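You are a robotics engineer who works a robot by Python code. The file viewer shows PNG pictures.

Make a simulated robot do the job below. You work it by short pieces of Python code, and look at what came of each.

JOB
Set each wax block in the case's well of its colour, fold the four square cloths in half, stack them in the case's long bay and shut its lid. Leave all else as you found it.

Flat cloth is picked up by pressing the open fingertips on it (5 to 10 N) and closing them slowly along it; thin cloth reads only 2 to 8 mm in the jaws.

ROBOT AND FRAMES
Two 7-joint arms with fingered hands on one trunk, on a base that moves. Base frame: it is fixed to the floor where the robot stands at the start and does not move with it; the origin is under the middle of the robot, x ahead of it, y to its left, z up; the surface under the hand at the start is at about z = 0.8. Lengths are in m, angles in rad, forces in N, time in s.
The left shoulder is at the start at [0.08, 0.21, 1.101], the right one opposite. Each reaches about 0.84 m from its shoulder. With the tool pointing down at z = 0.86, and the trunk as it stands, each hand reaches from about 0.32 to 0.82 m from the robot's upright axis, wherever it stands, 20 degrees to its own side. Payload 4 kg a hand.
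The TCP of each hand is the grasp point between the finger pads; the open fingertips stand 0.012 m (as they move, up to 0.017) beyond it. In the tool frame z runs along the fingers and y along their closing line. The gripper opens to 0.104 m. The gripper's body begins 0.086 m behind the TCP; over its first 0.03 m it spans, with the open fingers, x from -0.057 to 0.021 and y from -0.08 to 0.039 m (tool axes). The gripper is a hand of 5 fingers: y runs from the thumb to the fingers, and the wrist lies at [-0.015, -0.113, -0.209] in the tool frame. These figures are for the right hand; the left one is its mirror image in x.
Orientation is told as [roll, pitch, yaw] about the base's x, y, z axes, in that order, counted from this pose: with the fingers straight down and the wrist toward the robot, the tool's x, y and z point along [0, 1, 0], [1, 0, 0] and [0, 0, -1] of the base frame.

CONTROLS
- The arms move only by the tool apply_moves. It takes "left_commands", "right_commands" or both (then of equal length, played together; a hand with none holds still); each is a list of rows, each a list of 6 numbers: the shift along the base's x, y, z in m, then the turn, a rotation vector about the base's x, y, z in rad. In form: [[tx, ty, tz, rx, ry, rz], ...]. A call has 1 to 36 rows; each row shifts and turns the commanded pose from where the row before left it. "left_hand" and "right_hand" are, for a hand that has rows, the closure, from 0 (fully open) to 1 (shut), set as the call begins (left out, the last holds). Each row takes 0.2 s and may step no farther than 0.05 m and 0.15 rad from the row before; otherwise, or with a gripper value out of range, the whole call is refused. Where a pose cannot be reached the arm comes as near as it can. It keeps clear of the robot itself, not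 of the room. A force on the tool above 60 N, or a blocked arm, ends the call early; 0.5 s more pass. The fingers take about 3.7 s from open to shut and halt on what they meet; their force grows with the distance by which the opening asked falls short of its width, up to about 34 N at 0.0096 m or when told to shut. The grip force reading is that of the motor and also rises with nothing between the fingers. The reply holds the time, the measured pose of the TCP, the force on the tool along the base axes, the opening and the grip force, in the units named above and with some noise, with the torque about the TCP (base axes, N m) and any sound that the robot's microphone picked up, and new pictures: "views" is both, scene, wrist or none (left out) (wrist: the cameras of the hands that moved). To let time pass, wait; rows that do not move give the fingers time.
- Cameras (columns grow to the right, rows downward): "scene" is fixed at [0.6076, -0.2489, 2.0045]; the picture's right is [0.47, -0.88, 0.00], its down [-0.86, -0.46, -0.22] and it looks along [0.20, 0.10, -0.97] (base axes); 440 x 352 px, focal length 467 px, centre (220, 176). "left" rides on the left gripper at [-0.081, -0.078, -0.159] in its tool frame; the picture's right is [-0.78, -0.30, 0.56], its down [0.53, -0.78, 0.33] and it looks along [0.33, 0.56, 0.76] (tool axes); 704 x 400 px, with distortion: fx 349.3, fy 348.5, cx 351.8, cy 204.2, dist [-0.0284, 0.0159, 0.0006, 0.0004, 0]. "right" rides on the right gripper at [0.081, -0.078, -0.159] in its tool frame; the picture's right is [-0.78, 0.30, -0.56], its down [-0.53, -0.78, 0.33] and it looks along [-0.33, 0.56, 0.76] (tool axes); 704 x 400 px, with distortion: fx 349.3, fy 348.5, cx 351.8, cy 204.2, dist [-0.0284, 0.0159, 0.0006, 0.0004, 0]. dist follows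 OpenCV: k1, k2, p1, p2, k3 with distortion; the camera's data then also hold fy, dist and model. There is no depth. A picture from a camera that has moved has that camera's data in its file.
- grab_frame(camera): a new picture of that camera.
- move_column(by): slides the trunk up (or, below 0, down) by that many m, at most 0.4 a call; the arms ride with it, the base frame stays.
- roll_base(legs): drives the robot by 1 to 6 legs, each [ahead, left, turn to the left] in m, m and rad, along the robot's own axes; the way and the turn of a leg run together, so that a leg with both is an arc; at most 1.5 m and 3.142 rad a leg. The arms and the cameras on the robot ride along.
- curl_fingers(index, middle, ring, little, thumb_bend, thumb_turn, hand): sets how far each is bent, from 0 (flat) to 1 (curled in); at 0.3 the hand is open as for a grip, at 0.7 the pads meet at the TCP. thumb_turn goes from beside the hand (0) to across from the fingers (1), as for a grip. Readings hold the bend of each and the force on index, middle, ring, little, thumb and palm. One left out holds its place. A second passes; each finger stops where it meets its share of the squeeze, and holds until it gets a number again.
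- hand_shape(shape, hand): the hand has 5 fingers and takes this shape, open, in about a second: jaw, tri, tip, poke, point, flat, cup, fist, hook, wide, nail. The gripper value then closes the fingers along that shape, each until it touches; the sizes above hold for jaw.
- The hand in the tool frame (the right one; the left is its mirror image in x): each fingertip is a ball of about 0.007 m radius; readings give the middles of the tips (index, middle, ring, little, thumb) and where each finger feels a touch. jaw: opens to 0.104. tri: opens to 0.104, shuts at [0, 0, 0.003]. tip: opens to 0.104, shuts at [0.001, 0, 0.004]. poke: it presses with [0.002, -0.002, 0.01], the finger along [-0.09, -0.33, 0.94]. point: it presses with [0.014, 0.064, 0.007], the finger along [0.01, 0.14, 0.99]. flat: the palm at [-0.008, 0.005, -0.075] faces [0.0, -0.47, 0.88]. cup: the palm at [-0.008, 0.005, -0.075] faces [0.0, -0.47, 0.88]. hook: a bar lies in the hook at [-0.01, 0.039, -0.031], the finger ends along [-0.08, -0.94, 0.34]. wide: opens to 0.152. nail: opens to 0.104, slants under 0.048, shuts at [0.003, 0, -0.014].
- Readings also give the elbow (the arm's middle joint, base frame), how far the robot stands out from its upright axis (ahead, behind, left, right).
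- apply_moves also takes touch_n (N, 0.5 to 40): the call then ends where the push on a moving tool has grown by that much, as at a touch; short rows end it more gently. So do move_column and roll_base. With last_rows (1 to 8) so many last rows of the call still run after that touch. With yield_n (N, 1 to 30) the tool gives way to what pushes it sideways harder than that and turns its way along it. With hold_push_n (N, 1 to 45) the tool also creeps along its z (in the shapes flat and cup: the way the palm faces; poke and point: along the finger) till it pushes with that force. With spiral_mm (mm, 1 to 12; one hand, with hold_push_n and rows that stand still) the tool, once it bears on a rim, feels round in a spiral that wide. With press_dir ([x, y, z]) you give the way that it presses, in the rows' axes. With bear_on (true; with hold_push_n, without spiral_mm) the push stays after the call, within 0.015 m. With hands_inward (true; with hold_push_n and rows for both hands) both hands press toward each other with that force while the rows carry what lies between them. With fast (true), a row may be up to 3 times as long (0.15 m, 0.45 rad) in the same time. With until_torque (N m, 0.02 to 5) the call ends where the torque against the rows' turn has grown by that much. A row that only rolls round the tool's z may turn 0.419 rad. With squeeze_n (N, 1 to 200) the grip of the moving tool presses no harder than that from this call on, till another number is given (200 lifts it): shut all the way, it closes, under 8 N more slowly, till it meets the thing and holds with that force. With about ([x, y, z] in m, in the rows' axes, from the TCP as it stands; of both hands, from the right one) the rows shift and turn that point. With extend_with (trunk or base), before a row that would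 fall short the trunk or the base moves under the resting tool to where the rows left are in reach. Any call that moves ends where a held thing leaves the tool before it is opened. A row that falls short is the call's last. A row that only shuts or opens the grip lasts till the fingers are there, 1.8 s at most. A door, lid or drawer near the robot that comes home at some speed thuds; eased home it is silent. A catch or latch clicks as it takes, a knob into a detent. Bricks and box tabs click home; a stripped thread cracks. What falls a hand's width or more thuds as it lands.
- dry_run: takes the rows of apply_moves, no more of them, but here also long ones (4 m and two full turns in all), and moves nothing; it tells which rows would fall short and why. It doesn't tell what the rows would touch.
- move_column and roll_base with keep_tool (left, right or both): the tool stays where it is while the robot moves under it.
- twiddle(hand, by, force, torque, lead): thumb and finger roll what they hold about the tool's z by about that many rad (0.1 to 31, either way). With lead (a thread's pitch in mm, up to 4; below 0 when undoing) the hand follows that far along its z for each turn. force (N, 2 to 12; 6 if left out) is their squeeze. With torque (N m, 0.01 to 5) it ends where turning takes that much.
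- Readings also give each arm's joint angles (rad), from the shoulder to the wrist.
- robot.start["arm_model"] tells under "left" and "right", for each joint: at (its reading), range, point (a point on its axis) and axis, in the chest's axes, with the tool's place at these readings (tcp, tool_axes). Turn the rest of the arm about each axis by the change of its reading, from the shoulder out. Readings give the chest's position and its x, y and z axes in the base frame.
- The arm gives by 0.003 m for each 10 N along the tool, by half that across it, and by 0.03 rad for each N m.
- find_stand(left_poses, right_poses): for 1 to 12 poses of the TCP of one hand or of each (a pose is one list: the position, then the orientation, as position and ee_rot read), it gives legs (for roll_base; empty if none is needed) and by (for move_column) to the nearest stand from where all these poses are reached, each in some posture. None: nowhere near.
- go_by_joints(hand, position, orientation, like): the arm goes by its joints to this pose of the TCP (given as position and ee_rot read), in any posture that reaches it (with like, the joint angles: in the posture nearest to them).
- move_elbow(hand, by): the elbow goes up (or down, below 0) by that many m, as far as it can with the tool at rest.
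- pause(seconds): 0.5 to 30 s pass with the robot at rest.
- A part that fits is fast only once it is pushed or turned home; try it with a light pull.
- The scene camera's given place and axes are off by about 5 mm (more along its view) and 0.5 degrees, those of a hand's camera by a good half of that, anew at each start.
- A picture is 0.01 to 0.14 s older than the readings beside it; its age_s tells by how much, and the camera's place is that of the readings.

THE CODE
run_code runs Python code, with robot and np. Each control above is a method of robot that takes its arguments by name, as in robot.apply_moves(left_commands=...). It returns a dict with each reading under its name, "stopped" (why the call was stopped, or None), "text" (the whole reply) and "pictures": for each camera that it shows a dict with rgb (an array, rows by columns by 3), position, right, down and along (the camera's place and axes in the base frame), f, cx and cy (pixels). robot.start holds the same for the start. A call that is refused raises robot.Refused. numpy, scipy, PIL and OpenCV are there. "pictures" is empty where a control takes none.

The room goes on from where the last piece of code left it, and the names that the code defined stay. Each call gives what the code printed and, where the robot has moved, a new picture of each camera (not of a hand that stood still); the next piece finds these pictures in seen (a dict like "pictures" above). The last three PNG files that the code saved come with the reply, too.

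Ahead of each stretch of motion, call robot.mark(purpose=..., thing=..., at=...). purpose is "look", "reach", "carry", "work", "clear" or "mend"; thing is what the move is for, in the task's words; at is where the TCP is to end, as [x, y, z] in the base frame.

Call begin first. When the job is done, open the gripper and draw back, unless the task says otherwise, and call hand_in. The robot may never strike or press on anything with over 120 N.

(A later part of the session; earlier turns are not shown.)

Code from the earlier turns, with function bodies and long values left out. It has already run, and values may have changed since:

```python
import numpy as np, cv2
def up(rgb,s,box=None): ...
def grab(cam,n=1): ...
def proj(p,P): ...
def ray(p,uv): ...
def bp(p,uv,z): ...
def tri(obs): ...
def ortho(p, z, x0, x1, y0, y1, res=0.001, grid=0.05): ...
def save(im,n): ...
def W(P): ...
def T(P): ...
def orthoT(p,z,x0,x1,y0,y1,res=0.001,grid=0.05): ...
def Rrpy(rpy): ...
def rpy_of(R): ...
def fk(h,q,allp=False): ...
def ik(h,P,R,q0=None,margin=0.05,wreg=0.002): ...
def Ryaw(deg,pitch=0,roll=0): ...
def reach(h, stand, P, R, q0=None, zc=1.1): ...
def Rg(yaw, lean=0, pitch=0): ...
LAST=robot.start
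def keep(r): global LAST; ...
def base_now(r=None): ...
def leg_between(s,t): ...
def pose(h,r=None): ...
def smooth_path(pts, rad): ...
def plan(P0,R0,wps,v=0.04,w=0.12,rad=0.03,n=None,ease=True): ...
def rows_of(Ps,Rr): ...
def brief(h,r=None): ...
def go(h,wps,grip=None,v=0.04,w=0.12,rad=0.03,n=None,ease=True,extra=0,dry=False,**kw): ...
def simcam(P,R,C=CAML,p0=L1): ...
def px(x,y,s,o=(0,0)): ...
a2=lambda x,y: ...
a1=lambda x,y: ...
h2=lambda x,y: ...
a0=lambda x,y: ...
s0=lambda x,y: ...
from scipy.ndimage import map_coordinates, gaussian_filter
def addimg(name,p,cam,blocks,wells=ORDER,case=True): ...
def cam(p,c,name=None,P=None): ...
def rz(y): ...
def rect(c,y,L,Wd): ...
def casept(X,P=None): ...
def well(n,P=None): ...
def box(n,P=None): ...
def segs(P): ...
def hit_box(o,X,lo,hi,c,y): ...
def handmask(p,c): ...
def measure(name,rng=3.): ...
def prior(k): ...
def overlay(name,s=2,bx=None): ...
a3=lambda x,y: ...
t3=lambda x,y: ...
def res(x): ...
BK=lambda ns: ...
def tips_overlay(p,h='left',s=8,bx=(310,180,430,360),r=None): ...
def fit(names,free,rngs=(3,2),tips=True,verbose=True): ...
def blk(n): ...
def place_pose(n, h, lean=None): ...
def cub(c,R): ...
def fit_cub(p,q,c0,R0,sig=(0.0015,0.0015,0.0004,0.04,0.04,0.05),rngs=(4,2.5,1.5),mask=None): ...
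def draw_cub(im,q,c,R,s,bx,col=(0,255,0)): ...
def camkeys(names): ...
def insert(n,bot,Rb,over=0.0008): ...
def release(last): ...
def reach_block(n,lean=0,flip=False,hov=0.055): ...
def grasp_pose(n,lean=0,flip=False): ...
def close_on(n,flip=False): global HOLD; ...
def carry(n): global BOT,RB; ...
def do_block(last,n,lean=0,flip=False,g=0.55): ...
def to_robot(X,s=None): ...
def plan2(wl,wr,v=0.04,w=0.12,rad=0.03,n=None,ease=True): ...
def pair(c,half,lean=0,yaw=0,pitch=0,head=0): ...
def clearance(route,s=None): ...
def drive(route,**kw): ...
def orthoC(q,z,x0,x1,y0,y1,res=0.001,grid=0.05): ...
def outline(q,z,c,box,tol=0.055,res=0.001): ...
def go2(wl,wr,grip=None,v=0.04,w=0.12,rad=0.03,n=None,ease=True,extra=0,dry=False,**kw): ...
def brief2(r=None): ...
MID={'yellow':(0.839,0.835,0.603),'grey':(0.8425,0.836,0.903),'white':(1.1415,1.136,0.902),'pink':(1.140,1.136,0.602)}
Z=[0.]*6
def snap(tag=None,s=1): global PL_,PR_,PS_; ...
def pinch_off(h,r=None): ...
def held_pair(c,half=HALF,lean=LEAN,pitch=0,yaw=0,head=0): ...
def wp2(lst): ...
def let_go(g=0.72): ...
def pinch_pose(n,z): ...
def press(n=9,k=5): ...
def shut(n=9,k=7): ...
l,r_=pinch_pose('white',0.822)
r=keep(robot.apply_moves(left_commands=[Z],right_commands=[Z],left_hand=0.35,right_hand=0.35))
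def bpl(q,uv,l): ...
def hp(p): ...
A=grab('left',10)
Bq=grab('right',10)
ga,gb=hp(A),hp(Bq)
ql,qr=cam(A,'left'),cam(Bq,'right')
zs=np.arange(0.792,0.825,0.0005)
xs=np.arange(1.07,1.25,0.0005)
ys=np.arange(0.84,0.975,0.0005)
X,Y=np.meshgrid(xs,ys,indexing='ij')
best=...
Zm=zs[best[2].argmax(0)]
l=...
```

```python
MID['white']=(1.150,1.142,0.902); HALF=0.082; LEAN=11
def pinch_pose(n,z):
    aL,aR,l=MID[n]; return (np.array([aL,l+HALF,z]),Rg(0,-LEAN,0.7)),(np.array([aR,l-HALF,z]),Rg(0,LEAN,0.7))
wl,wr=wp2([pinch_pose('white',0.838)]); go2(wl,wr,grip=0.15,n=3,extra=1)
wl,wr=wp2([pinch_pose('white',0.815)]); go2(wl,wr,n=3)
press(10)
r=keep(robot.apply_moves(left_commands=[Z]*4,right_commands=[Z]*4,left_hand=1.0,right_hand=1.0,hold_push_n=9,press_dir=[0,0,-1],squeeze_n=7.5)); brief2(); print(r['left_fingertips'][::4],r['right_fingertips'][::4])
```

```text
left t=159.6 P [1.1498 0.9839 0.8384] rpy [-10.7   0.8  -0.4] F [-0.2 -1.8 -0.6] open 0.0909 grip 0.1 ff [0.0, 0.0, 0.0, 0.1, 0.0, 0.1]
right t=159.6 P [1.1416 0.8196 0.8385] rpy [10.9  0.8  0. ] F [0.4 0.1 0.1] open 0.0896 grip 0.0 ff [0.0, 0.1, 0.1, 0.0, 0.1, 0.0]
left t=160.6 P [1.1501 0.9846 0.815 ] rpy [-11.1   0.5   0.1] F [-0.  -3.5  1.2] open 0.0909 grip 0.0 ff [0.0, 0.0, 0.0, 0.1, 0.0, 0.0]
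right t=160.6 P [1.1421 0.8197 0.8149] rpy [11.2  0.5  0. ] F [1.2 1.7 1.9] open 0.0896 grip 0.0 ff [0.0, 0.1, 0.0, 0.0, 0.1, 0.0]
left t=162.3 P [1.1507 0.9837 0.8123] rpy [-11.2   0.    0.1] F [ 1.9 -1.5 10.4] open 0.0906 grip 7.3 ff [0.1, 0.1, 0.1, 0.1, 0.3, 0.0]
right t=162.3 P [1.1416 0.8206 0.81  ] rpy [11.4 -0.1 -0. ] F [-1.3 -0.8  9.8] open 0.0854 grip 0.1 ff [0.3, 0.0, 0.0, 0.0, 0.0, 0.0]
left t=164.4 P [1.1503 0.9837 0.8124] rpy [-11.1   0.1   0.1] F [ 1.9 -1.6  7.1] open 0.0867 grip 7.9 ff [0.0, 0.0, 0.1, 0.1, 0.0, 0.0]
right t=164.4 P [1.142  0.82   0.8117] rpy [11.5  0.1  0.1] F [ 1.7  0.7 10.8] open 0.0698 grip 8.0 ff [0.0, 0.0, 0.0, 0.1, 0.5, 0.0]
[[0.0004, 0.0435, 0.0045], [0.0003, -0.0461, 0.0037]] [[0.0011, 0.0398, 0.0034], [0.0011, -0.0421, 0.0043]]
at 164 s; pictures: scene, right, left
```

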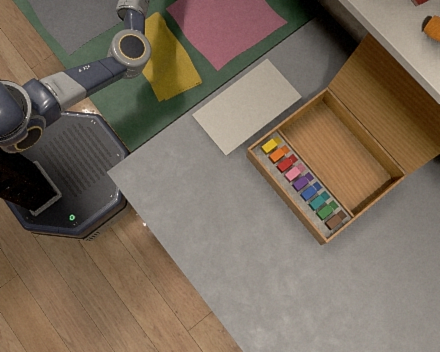

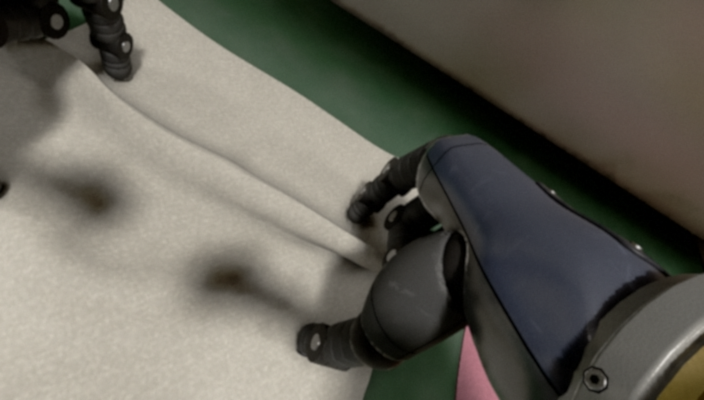

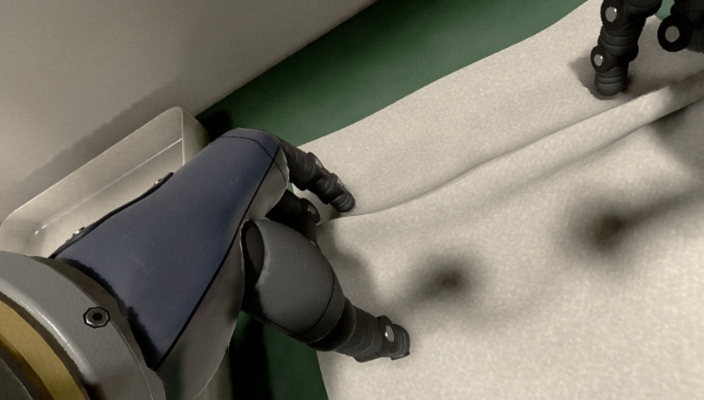

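```python
def step(g,n=8,k=3,sq=15):
    r=keep(robot.apply_moves(left_commands=[Z]*k,right_commands=[Z]*k,left_hand=g,right_hand=g,hold_push_n=n,press_dir=[0,0,-1],squeeze_n=sq)); brief2(); print(r['left_fingertips'][::4],r['right_fingertips'][::4]); return r
step(0.5); step(0.72)
```

```text
left t=170.1 P [1.1495 0.9831 0.8118] rpy [-11.2   0.5   0. ] F [-0.5 -3.5  8.7] open 0.025 grip 1.2 ff [0.0, 0.0, 0.0, 0.1, 1.6, 0.0]
right t=170.1 P [1.1418 0.8206 0.8105] rpy [11.4  0.1  0.1] F [3.7 1.6 7.2] open 0.0234 grip 1.3 ff [0.0, 0.0, 0.1, 0.0, 0.2, 0.0]
[[-0.0013, 0.0166, 0.0025], [-0.0009, -0.0187, 0.0033]] [[0.0014, 0.0154, 0.0032], [0.0002, -0.0146, 0.0011]]
left t=171.8 P [1.1509 0.9824 0.8125] rpy [-11.3   0.1   0.1] F [ 2.9 -4.2  8.4] open 0.0272 grip 0.0 ff [0.0, 0.0, 0.0, 0.0, 0.4, 0.0]
right t=171.8 P [1.142  0.8207 0.812 ] rpy [11.5  0.2  0.1] F [2.7 1.5 9.4] open 0.0301 grip 0.1 ff [0.0, 0.1, 0.0, 0.1, 3.0, 0.0]
[[0.0002, 0.0207, 0.0043], [0.0005, -0.0206, 0.0031]] [[-0.0001, 0.0227, 0.0041], [-0.0002, -0.022, 0.0026]]
at 172 s; pictures: scene, right, left
```

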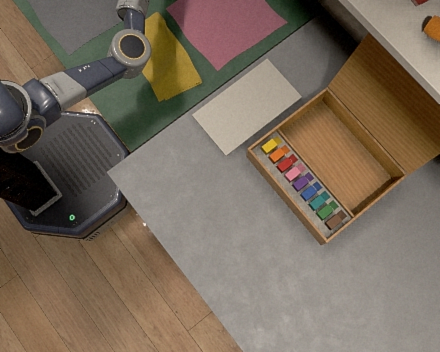

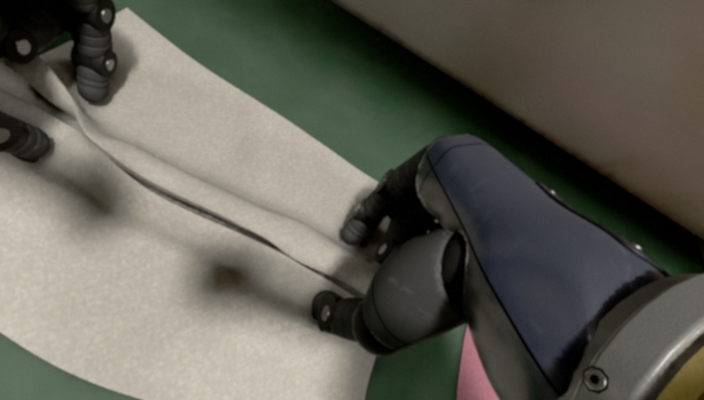

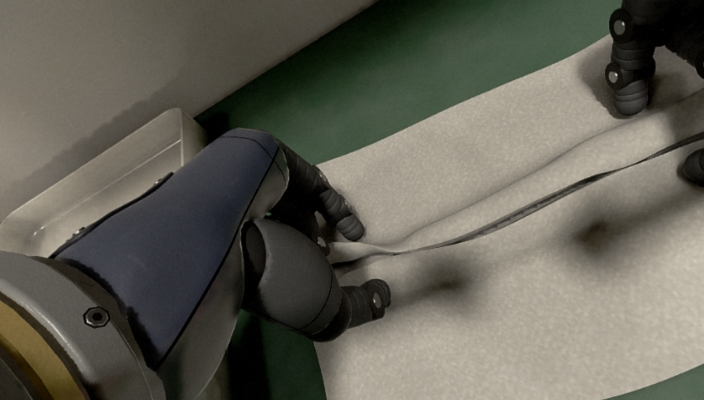

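```python
step(1.0,n=7,k=4,sq=15); snap()
```

```text
left t=174.9 P [1.1502 0.9832 0.8124] rpy [-11.2   0.2   0.1] F [ 2.  -1.3  7.9] open 0.007 grip 15.1 ff [0.0, 0.0, 0.1, 0.0, 0.0, 0.0]
right t=174.9 P [1.1422 0.8198 0.812 ] rpy [11.3  0.2 -0.1] F [2.3 0.4 7.5] open 0.0048 grip 14.9 ff [0.1, 0.1, 0.1, 0.1, 0.1, 0.1]
[[-0.0009, 0.0097, 0.0029], [-0.0003, -0.0055, 0.0021]] [[0.0012, 0.0155, 0.0036], [0.001, 0.0014, 0.002]]
at 175 s; pictures: scene, right, left, a.png, b.png
```

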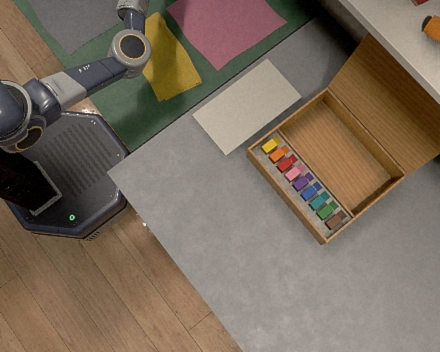

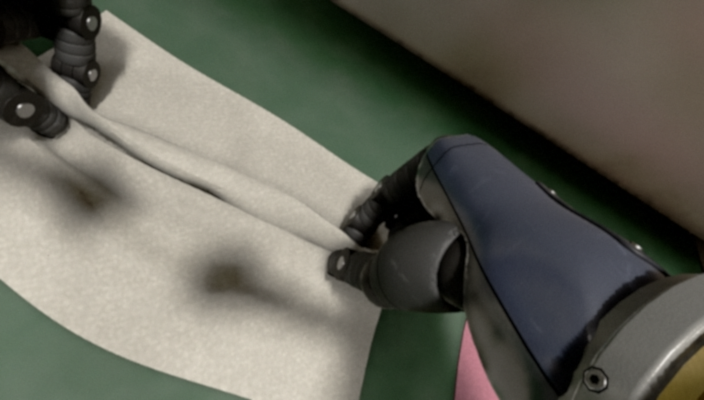

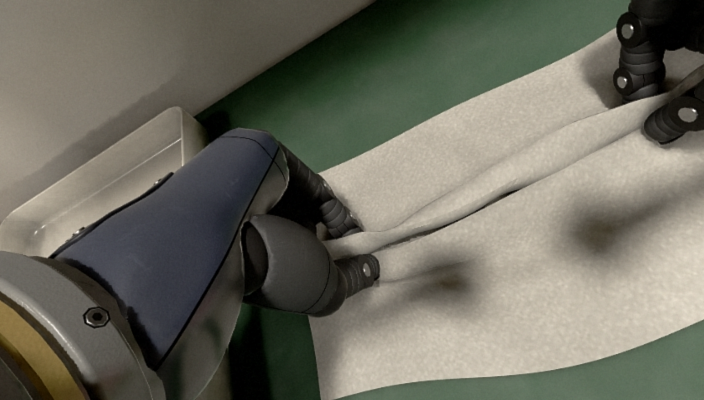

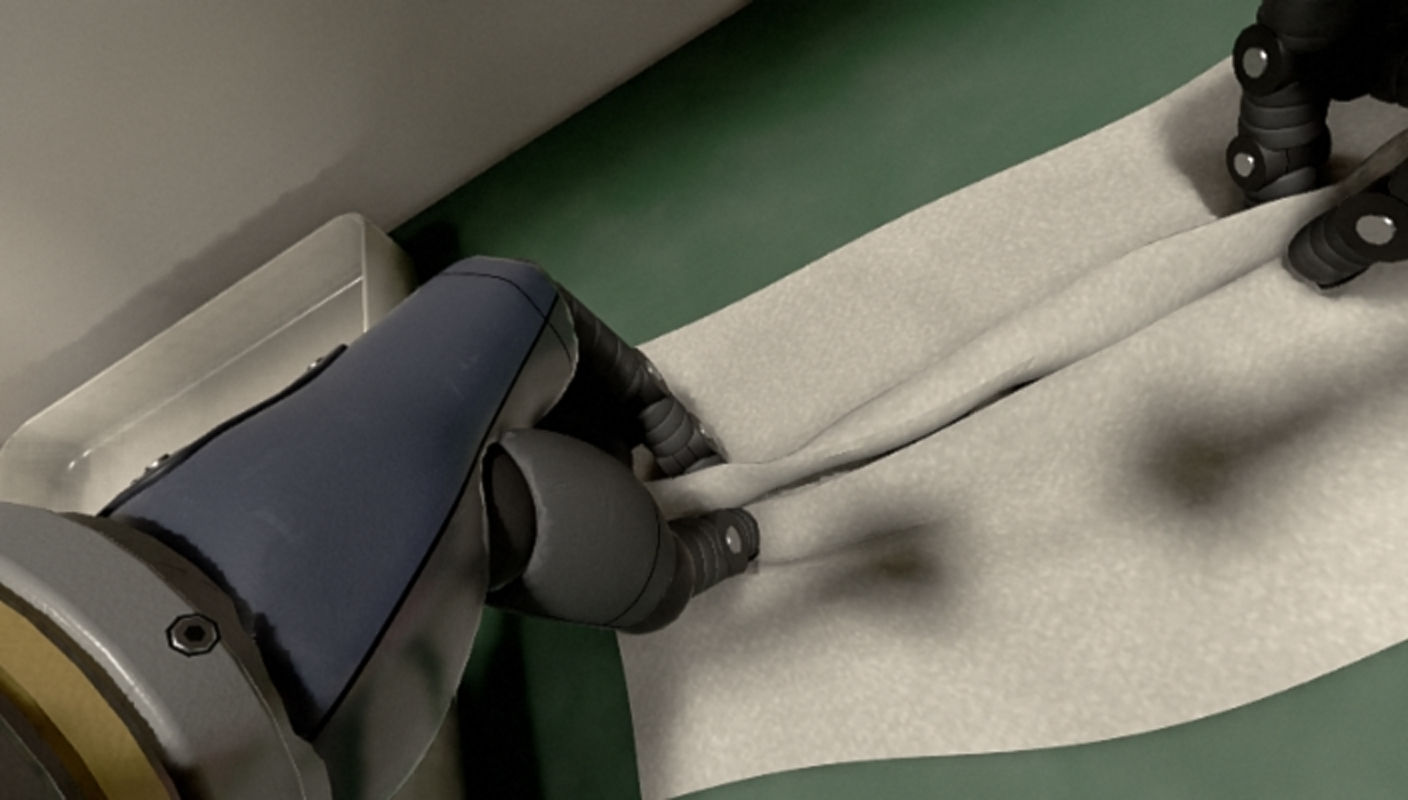

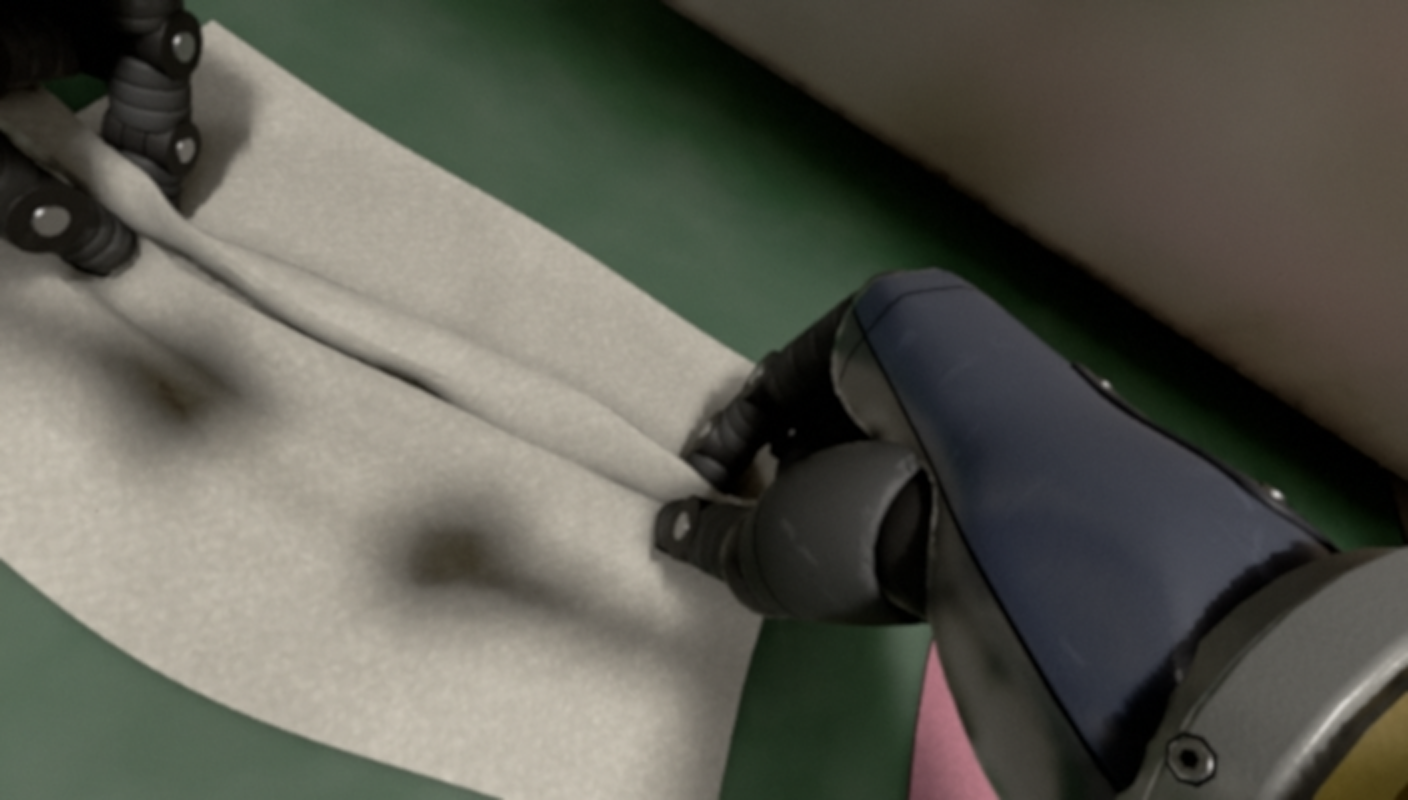

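```python
def pinch_pt(h): P,R=pose(h); return P+R@pinch_off(h)
def edges(c,box,ls,tol=0.05):
    for h,p in (('left',PL_),('right',PR_)):
        im=ortho(cam(p,h),0.798,*box,0.001,0).astype(float); f=gaussian_filter(im,(1,1,0))+1
        gm=(f[...,1]>f[...,0]*1.12)&(f[...,1]>f[...,2]*1.05)&(f.sum(2)>25); out=[]
        for l in ls:
            col=gm[:,int(round((box[3]-l)/0.001))]; i=int((box[1]-c)/0.001); up_=np.where(col[:i])[0]; dn=np.where(col[i:])[0]
            out.append((l,round(box[1]-(i+dn.min())*0.001,3) if len(dn) else None,round(box[1]-up_.max()*0.001,3) if len(up_) else None))
        print(h,out)
edges(1.15,(1.0,1.3,0.74,1.06),(0.82,0.86,0.9,0.94,0.98)); print(pinch_pt('left'),pinch_pt('right'))
robot.mark(purpose='work',thing='white cloth',at=W([1.03,0.984,0.825]).tolist())
def lift(z,da=0,stretch=0.002,v=0.025):
    c=(pinch_pt('left')+pinch_pt('right'))/2; hf=np.linalg.norm(pinch_pt('left')-pinch_pt('right'))/2+stretch
    wl,wr=wp2([held_pair([c[0]+da,c[1],z],hf,LEAN)]); r=go2(wl,wr,v=v,extra=1); return c,hf
c,hf=lift(0.925); snap()
```

```text
left [(0.82, None, np.float64(1.219)), (0.86, None, np.float64(1.224)), (0.9, np.float64(1.064), np.float64(1.228)), (0.94, np.float64(1.071), np.float64(1.229)), (0.98, np.float64(1.082), np.float64(1.232))]
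right [(0.82, None, np.float64(1.221)), (0.86, np.float64(1.067), np.float64(1.225)), (0.9, np.float64(1.066), np.float64(1.23)), (0.94, np.float64(1.073), np.float64(1.231)), (0.98, None, np.float64(1.234))]
[1.1523 0.9821 0.8101] [1.1506 0.8214 0.8094]
left t=176.9 P [1.1497 0.9859 0.9235] rpy [-11.1   0.5   0.1] F [-0.4 -2.9  1.3] open 0.0067 grip 15.4 ff [0.0, 0.0, 0.0, 0.1, 0.0, 0.0]
right t=176.9 P [1.1421 0.8184 0.9235] rpy [11.2  0.6  0.4] F [ 1.4  1.3 -0.4] open 0.0048 grip 14.9 ff [0.1, 0.1, 0.1, 0.1, 0.0, 0.1]
at 178 s; pictures: scene, right, left, a.png, b.png
```

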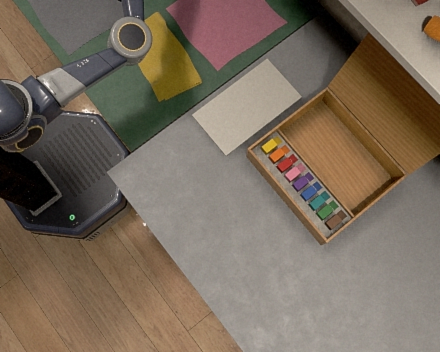

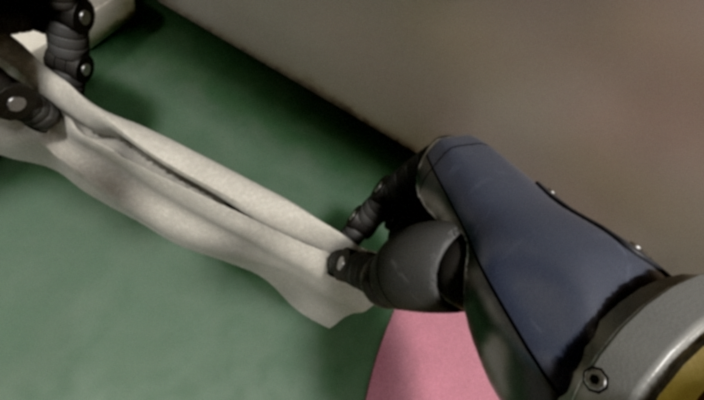

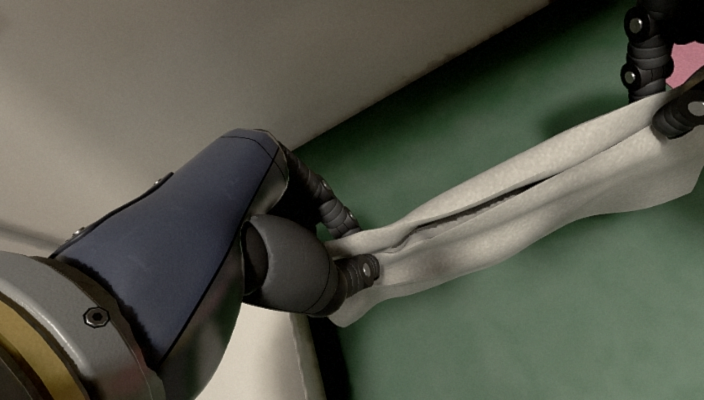

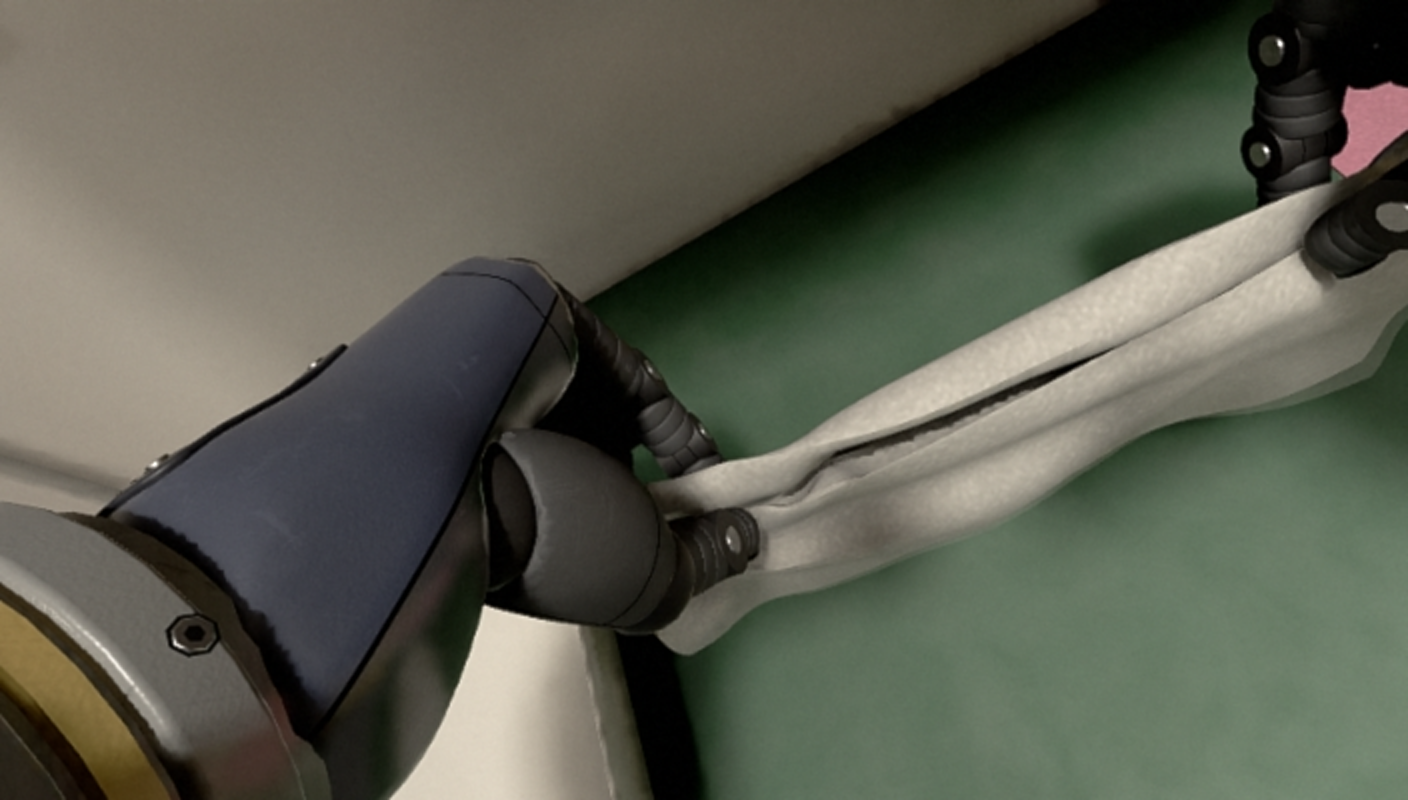

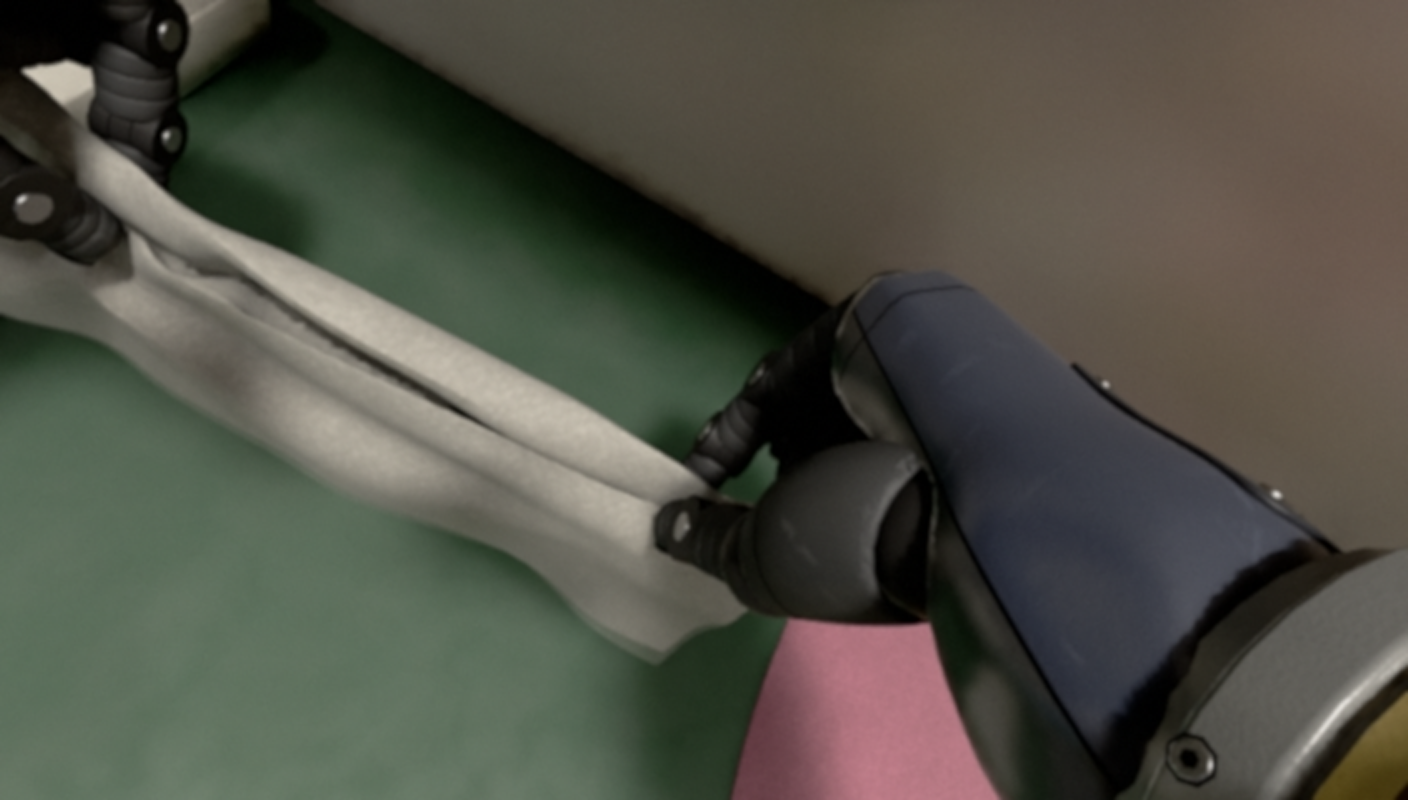

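```python
H=lambda a,l,z,hf_=None: held_pair([a,l,z],hf_ or hf,LEAN)
wl,wr=wp2([H(1.015,0.902,0.915),H(1.04,0.902,0.875),H(1.115,0.902,0.82)])
t=go2(wl,wr,v=0.022,rad=0.025,dry=True); assert 'every row is in reach' in t
go2(wl,wr,v=0.022,rad=0.025,extra=1)
```

```text
13 ['every row is in reach']
left t=182.1 P [1.1125 0.9859 0.822 ] rpy [-10.9  -0.3   0. ] F [-0.1 -2.1  0.3] open 0.0067 grip 15.4 ff [0.0, 0.0, 0.0, 0.0, 0.0, 0.0]
right t=182.1 P [1.1065 0.8178 0.8221] rpy [10.8  0.1 -0.1] F [1.3 1.1 0.8] open 0.0048 grip 15.1 ff [0.0, 0.0, 0.1, 0.0, 0.0, 0.0]
at 182 s; pictures: scene, right, left
```

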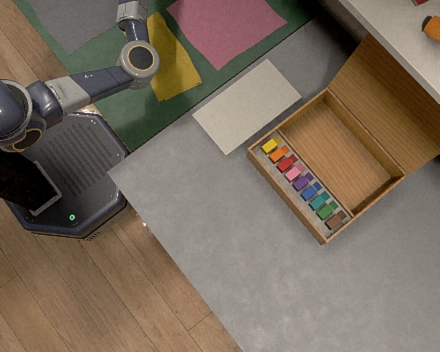

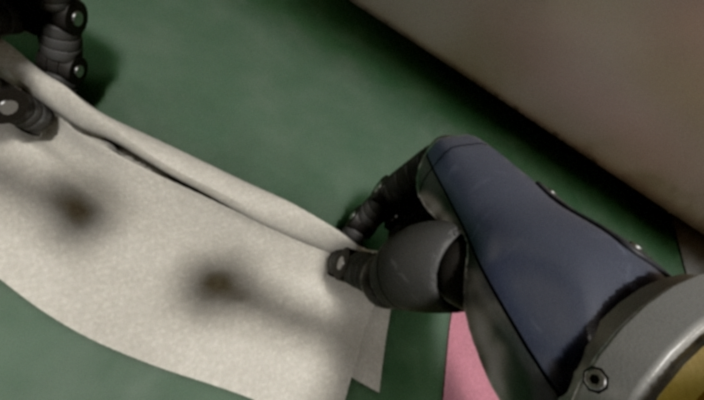

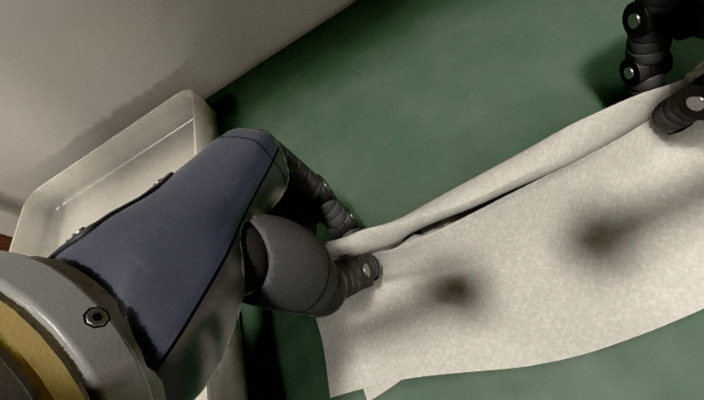

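```python
robot.mark(purpose='clear',thing='white cloth',at=W([1.17,0.986,0.86]).tolist())
(PL,RL),(PR,RR)=pose('left'),pose('right')
tl,tr=LAST['left_fingertips'][4][1],LAST['right_fingertips'][4][1]
go2([(PL+[tl+0.038,0,0.001],None)],[(PR+[tr+0.038,0,0.001],None)],grip=0.42,n=6,ease=False,extra=1)
snap()
```

```text
left t=183.7 P [1.1454 0.9852 0.8232] rpy [-10.9  -0.2   0. ] F [-0.5 -0.2  0.8] open 0.0598 grip 0.1 ff [0.1, 0.1, 0.0, 0.1, 0.0, 0.0]
right t=183.7 P [1.1463 0.8174 0.823 ] rpy [10.8  0.1 -0.1] F [0.4 0.8 0.1] open 0.0618 grip 0.1 ff [0.0, 0.0, 0.1, 0.0, 0.0, 0.1]
at 184 s; pictures: scene, right, left, a.png, b.png
```

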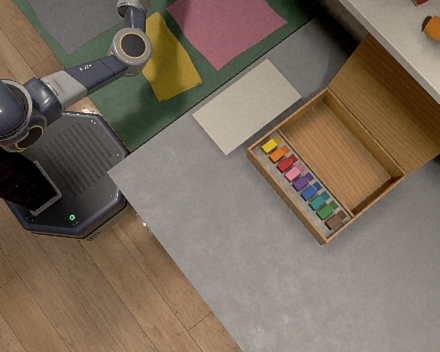

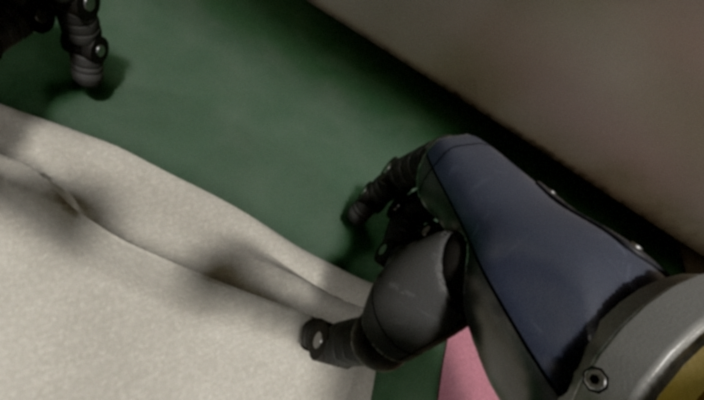

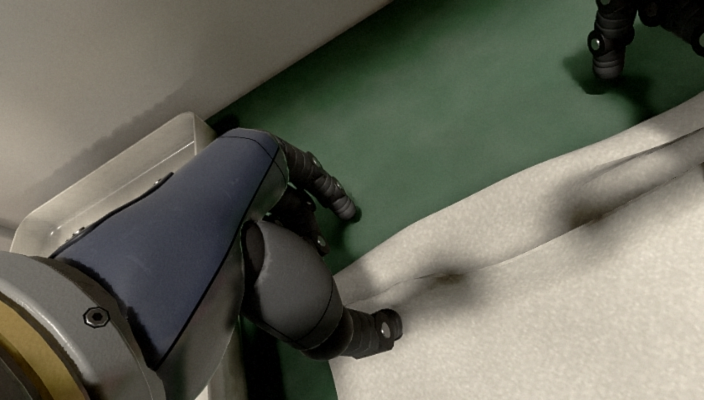

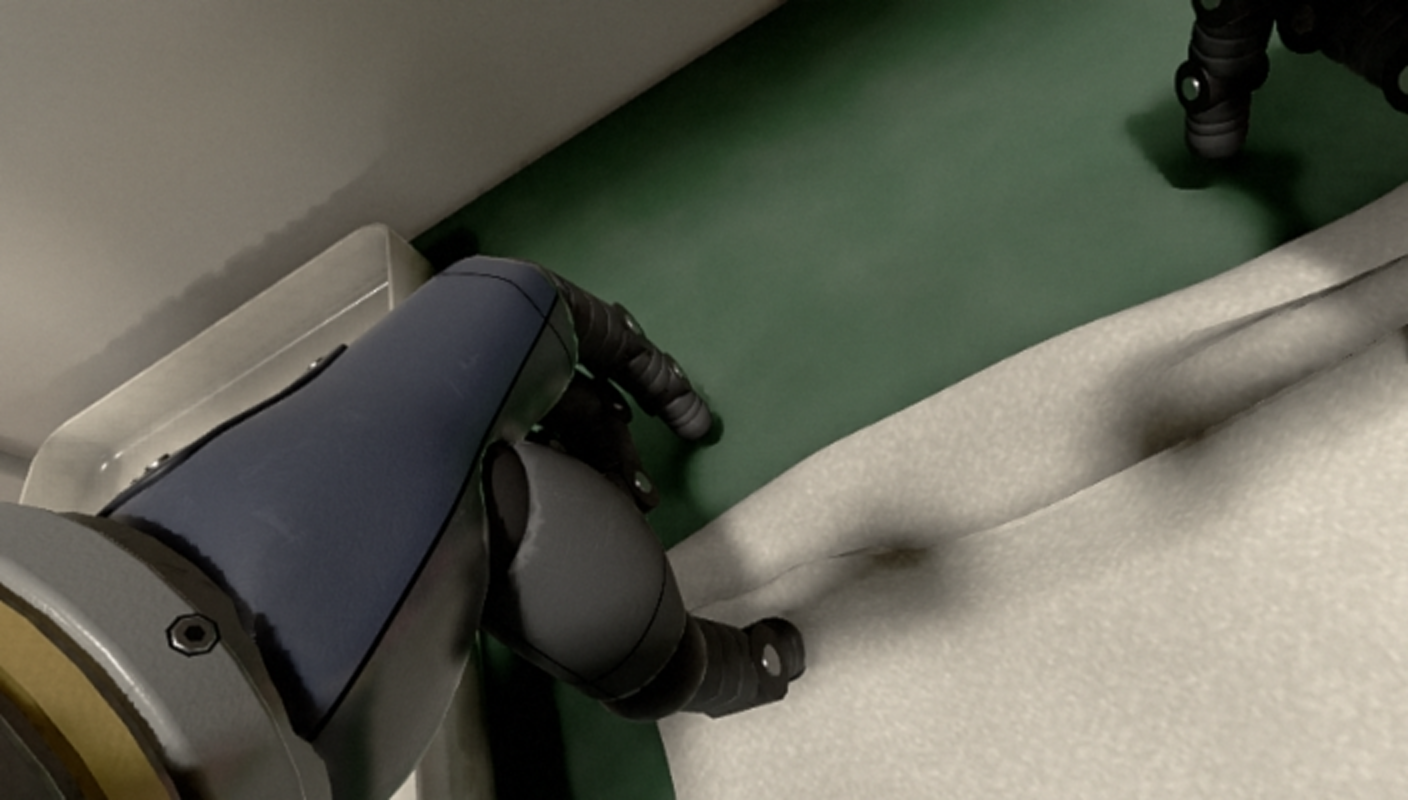

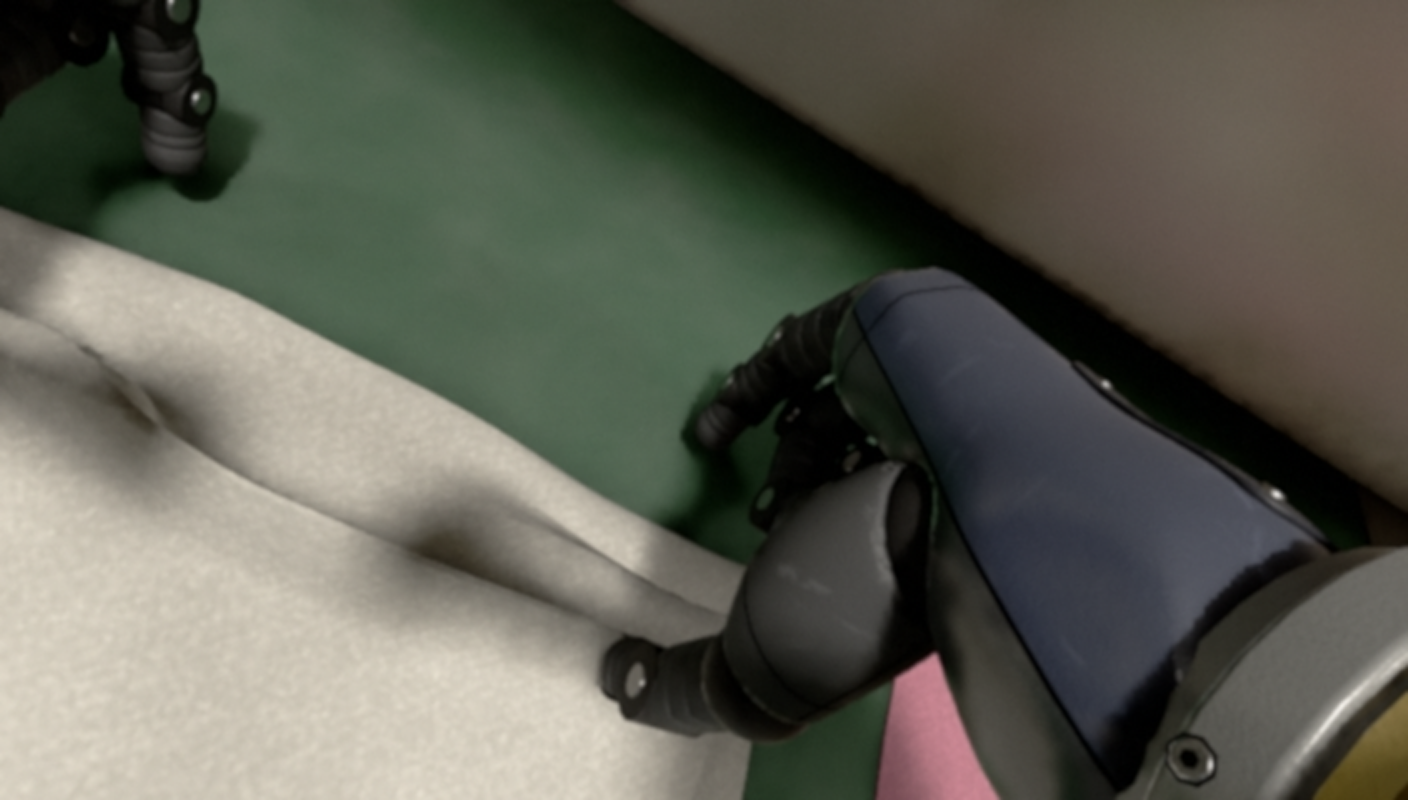

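```python
def stereo(box,z0=0.792,z1=0.84,dz=0.0007,res=0.0006,k=(21,9),dxs=(0.001,0.002,0.003),n=8):
    A=grab('left',n); Bq=grab('right',n); ga,gb=hp(A),hp(Bq); ql,qr=cam(A,'left'),cam(Bq,'right')
    zs=np.arange(z0,z1,dz); xs=np.arange(box[1],box[0],-res); ys=np.arange(box[3],box[2],-res); X,Y=np.meshgrid(xs,ys,indexing='ij'); best=None
    U=[proj(ql,np.stack([X,Y,X*0+z],-1)).astype(np.float32) for z in zs]; AA=[cv2.remap(ga,u[...,0],u[...,1],1) for u in U]
    for dx in dxs:
        vol=[]
        for z,a in zip(zs,AA):
            ub=proj(qr,np.stack([X+dx,Y,X*0+z],-1)).astype(np.float32); b=cv2.remap(gb,ub[...,0],ub[...,1],1)
            vol.append(cv2.blur(a*b,k)/np.sqrt(np.maximum(cv2.blur(a*a,k)*cv2.blur(b*b,k),0)+1e-4))
        vol=np.array(vol); sc=vol.max(0).mean()
        if best is None or sc>best[0]: best=(sc,dx,vol)
    Zm=zs[best[2].argmax(0)]; C=best[2].max(0); print('stereo',best[:2])
    u=proj(ql,np.stack([X,Y,Zm],-1)).astype(np.float32); tex=cv2.remap(A['rgb'],u[...,0],u[...,1],1)
    col=cv2.applyColorMap(np.clip((Zm-z0)/(z1-z0)*255,0,255).astype(np.uint8),cv2.COLORMAP_TURBO)[...,::-1].copy(); col[C<0.62]=0
    return xs,ys,Zm,C,np.hstack([tex,col])
def profile(S,ls,a0,a1,st=0.004):
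    xs,ys,Zm,C,_=S; aa=np.arange(a0,a1,st); print('a   ',' '.join('%4d'%round(a*1000) for a in aa))
    for l in ls:
        j=np.argmin(abs(ys-l)); print('%.2f'%l,' '.join(('%4d'%round((Zm[np.argmin(abs(xs-a)),j]-0.797)*1000) if C[np.argmin(abs(xs-a)),j]>0.62 else '   .') for a in aa))
S=stereo((1.05,1.19,0.80,1.0)); save(up(S[4],2),'c.png'); profile(S,(0.97,0.95,0.92,0.89,0.86,0.835),1.07,1.17)
```

```text
stereo (np.float32(0.6926714), 0.002)
a    1070 1074 1078 1082 1086 1090 1094 1098 1102 1106 1110 1114 1118 1122 1126 1130 1134 1138 1142 1146 1150 1154 1158 1162 1166
0.97    .    .    .    .    .    .    .    .    .    6    8   16   16   -1   26   21   43   36   29   22   12   13   13    7    1
0.95    .    .    4    4    3    3    3    3    4    6   43   15    .   20    .    .    4   42   34   27   20   11   18   10    2
0.92    3    3    3    3    3    3    3    5    7   31   23   23   15    .    3    3    5    7   10   43   36   27   17    9    1
0.89    3    3    3    3    3    3    3    4    .   31   30   25   11   -4    3    3    4   41   33   24   14   13   17    9    1
0.86    3    3    3    3    3    3    3    3    6   13   31   31   14    0    3   22   12   13   25   17   13   13   10    5   -3
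0.83    .    .    .    .    .    .    .    4    5    .    .   17    2   -5    3   16   13   16   16   14   11    9    3   -3   -5
at 184 s; pictures: c.png
```

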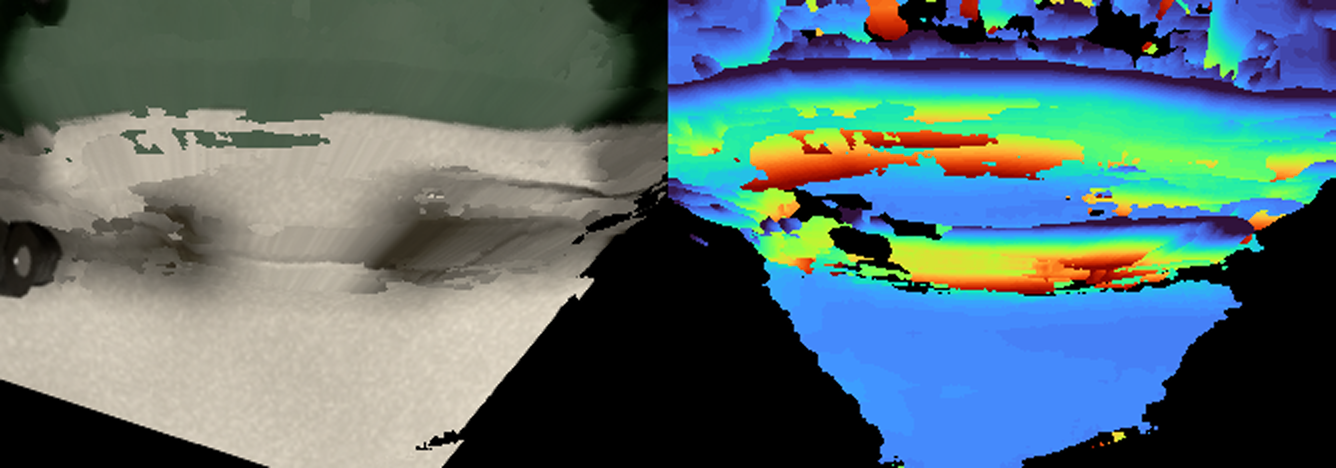

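```python
def tip_pair(k,aL,aR,lL,lR,z,pitch=0,lean=None):
    out=[]; lean=LEAN if lean is None else lean
    for h,a,l,s in(('left',aL,lL,-1),('right',aR,lR,1)):
        R=Rg(0,s*lean,pitch); out.append((np.array([a,l,z])-R@np.array(LAST[h+'_fingertips'][k]),R))
    return tuple(out)
robot.mark(purpose='work',thing='white cloth',at=W([1.21,0.985,0.825]).tolist())
wl,wr=wp2([tip_pair(4,1.106,1.106,0.985,0.82,0.8145,-5),tip_pair(4,1.165,1.165,0.985,0.82,0.8145,-13),tip_pair(4,1.175,1.175,0.985,0.82,0.835,-16)])
t=go2(wl,wr,v=0.012,rad=0.008,dry=True); assert 'every row is in reach' in t
go2(wl,wr,v=0.012,rad=0.008,extra=1); snap()
```

```text
9 ['every row is in reach']
left t=185.9 P [1.2107 0.9881 0.8478] rpy [-11.4 -15.6   2.7] F [ 1.4 -0.3  1.8] open 0.0598 grip 0.1 ff [0.0, 0.1, 0.1, 0.0, 0.0, 0.1]
right t=185.9 P [1.2112 0.8183 0.8486] rpy [ 11.5 -16.   -2.9] F [1.6 0.  0.8] open 0.0618 grip 0.0 ff [0.1, 0.1, 0.1, 0.0, 0.0, 0.0]
at 186 s; pictures: scene, right, left, a.png, b.png
```

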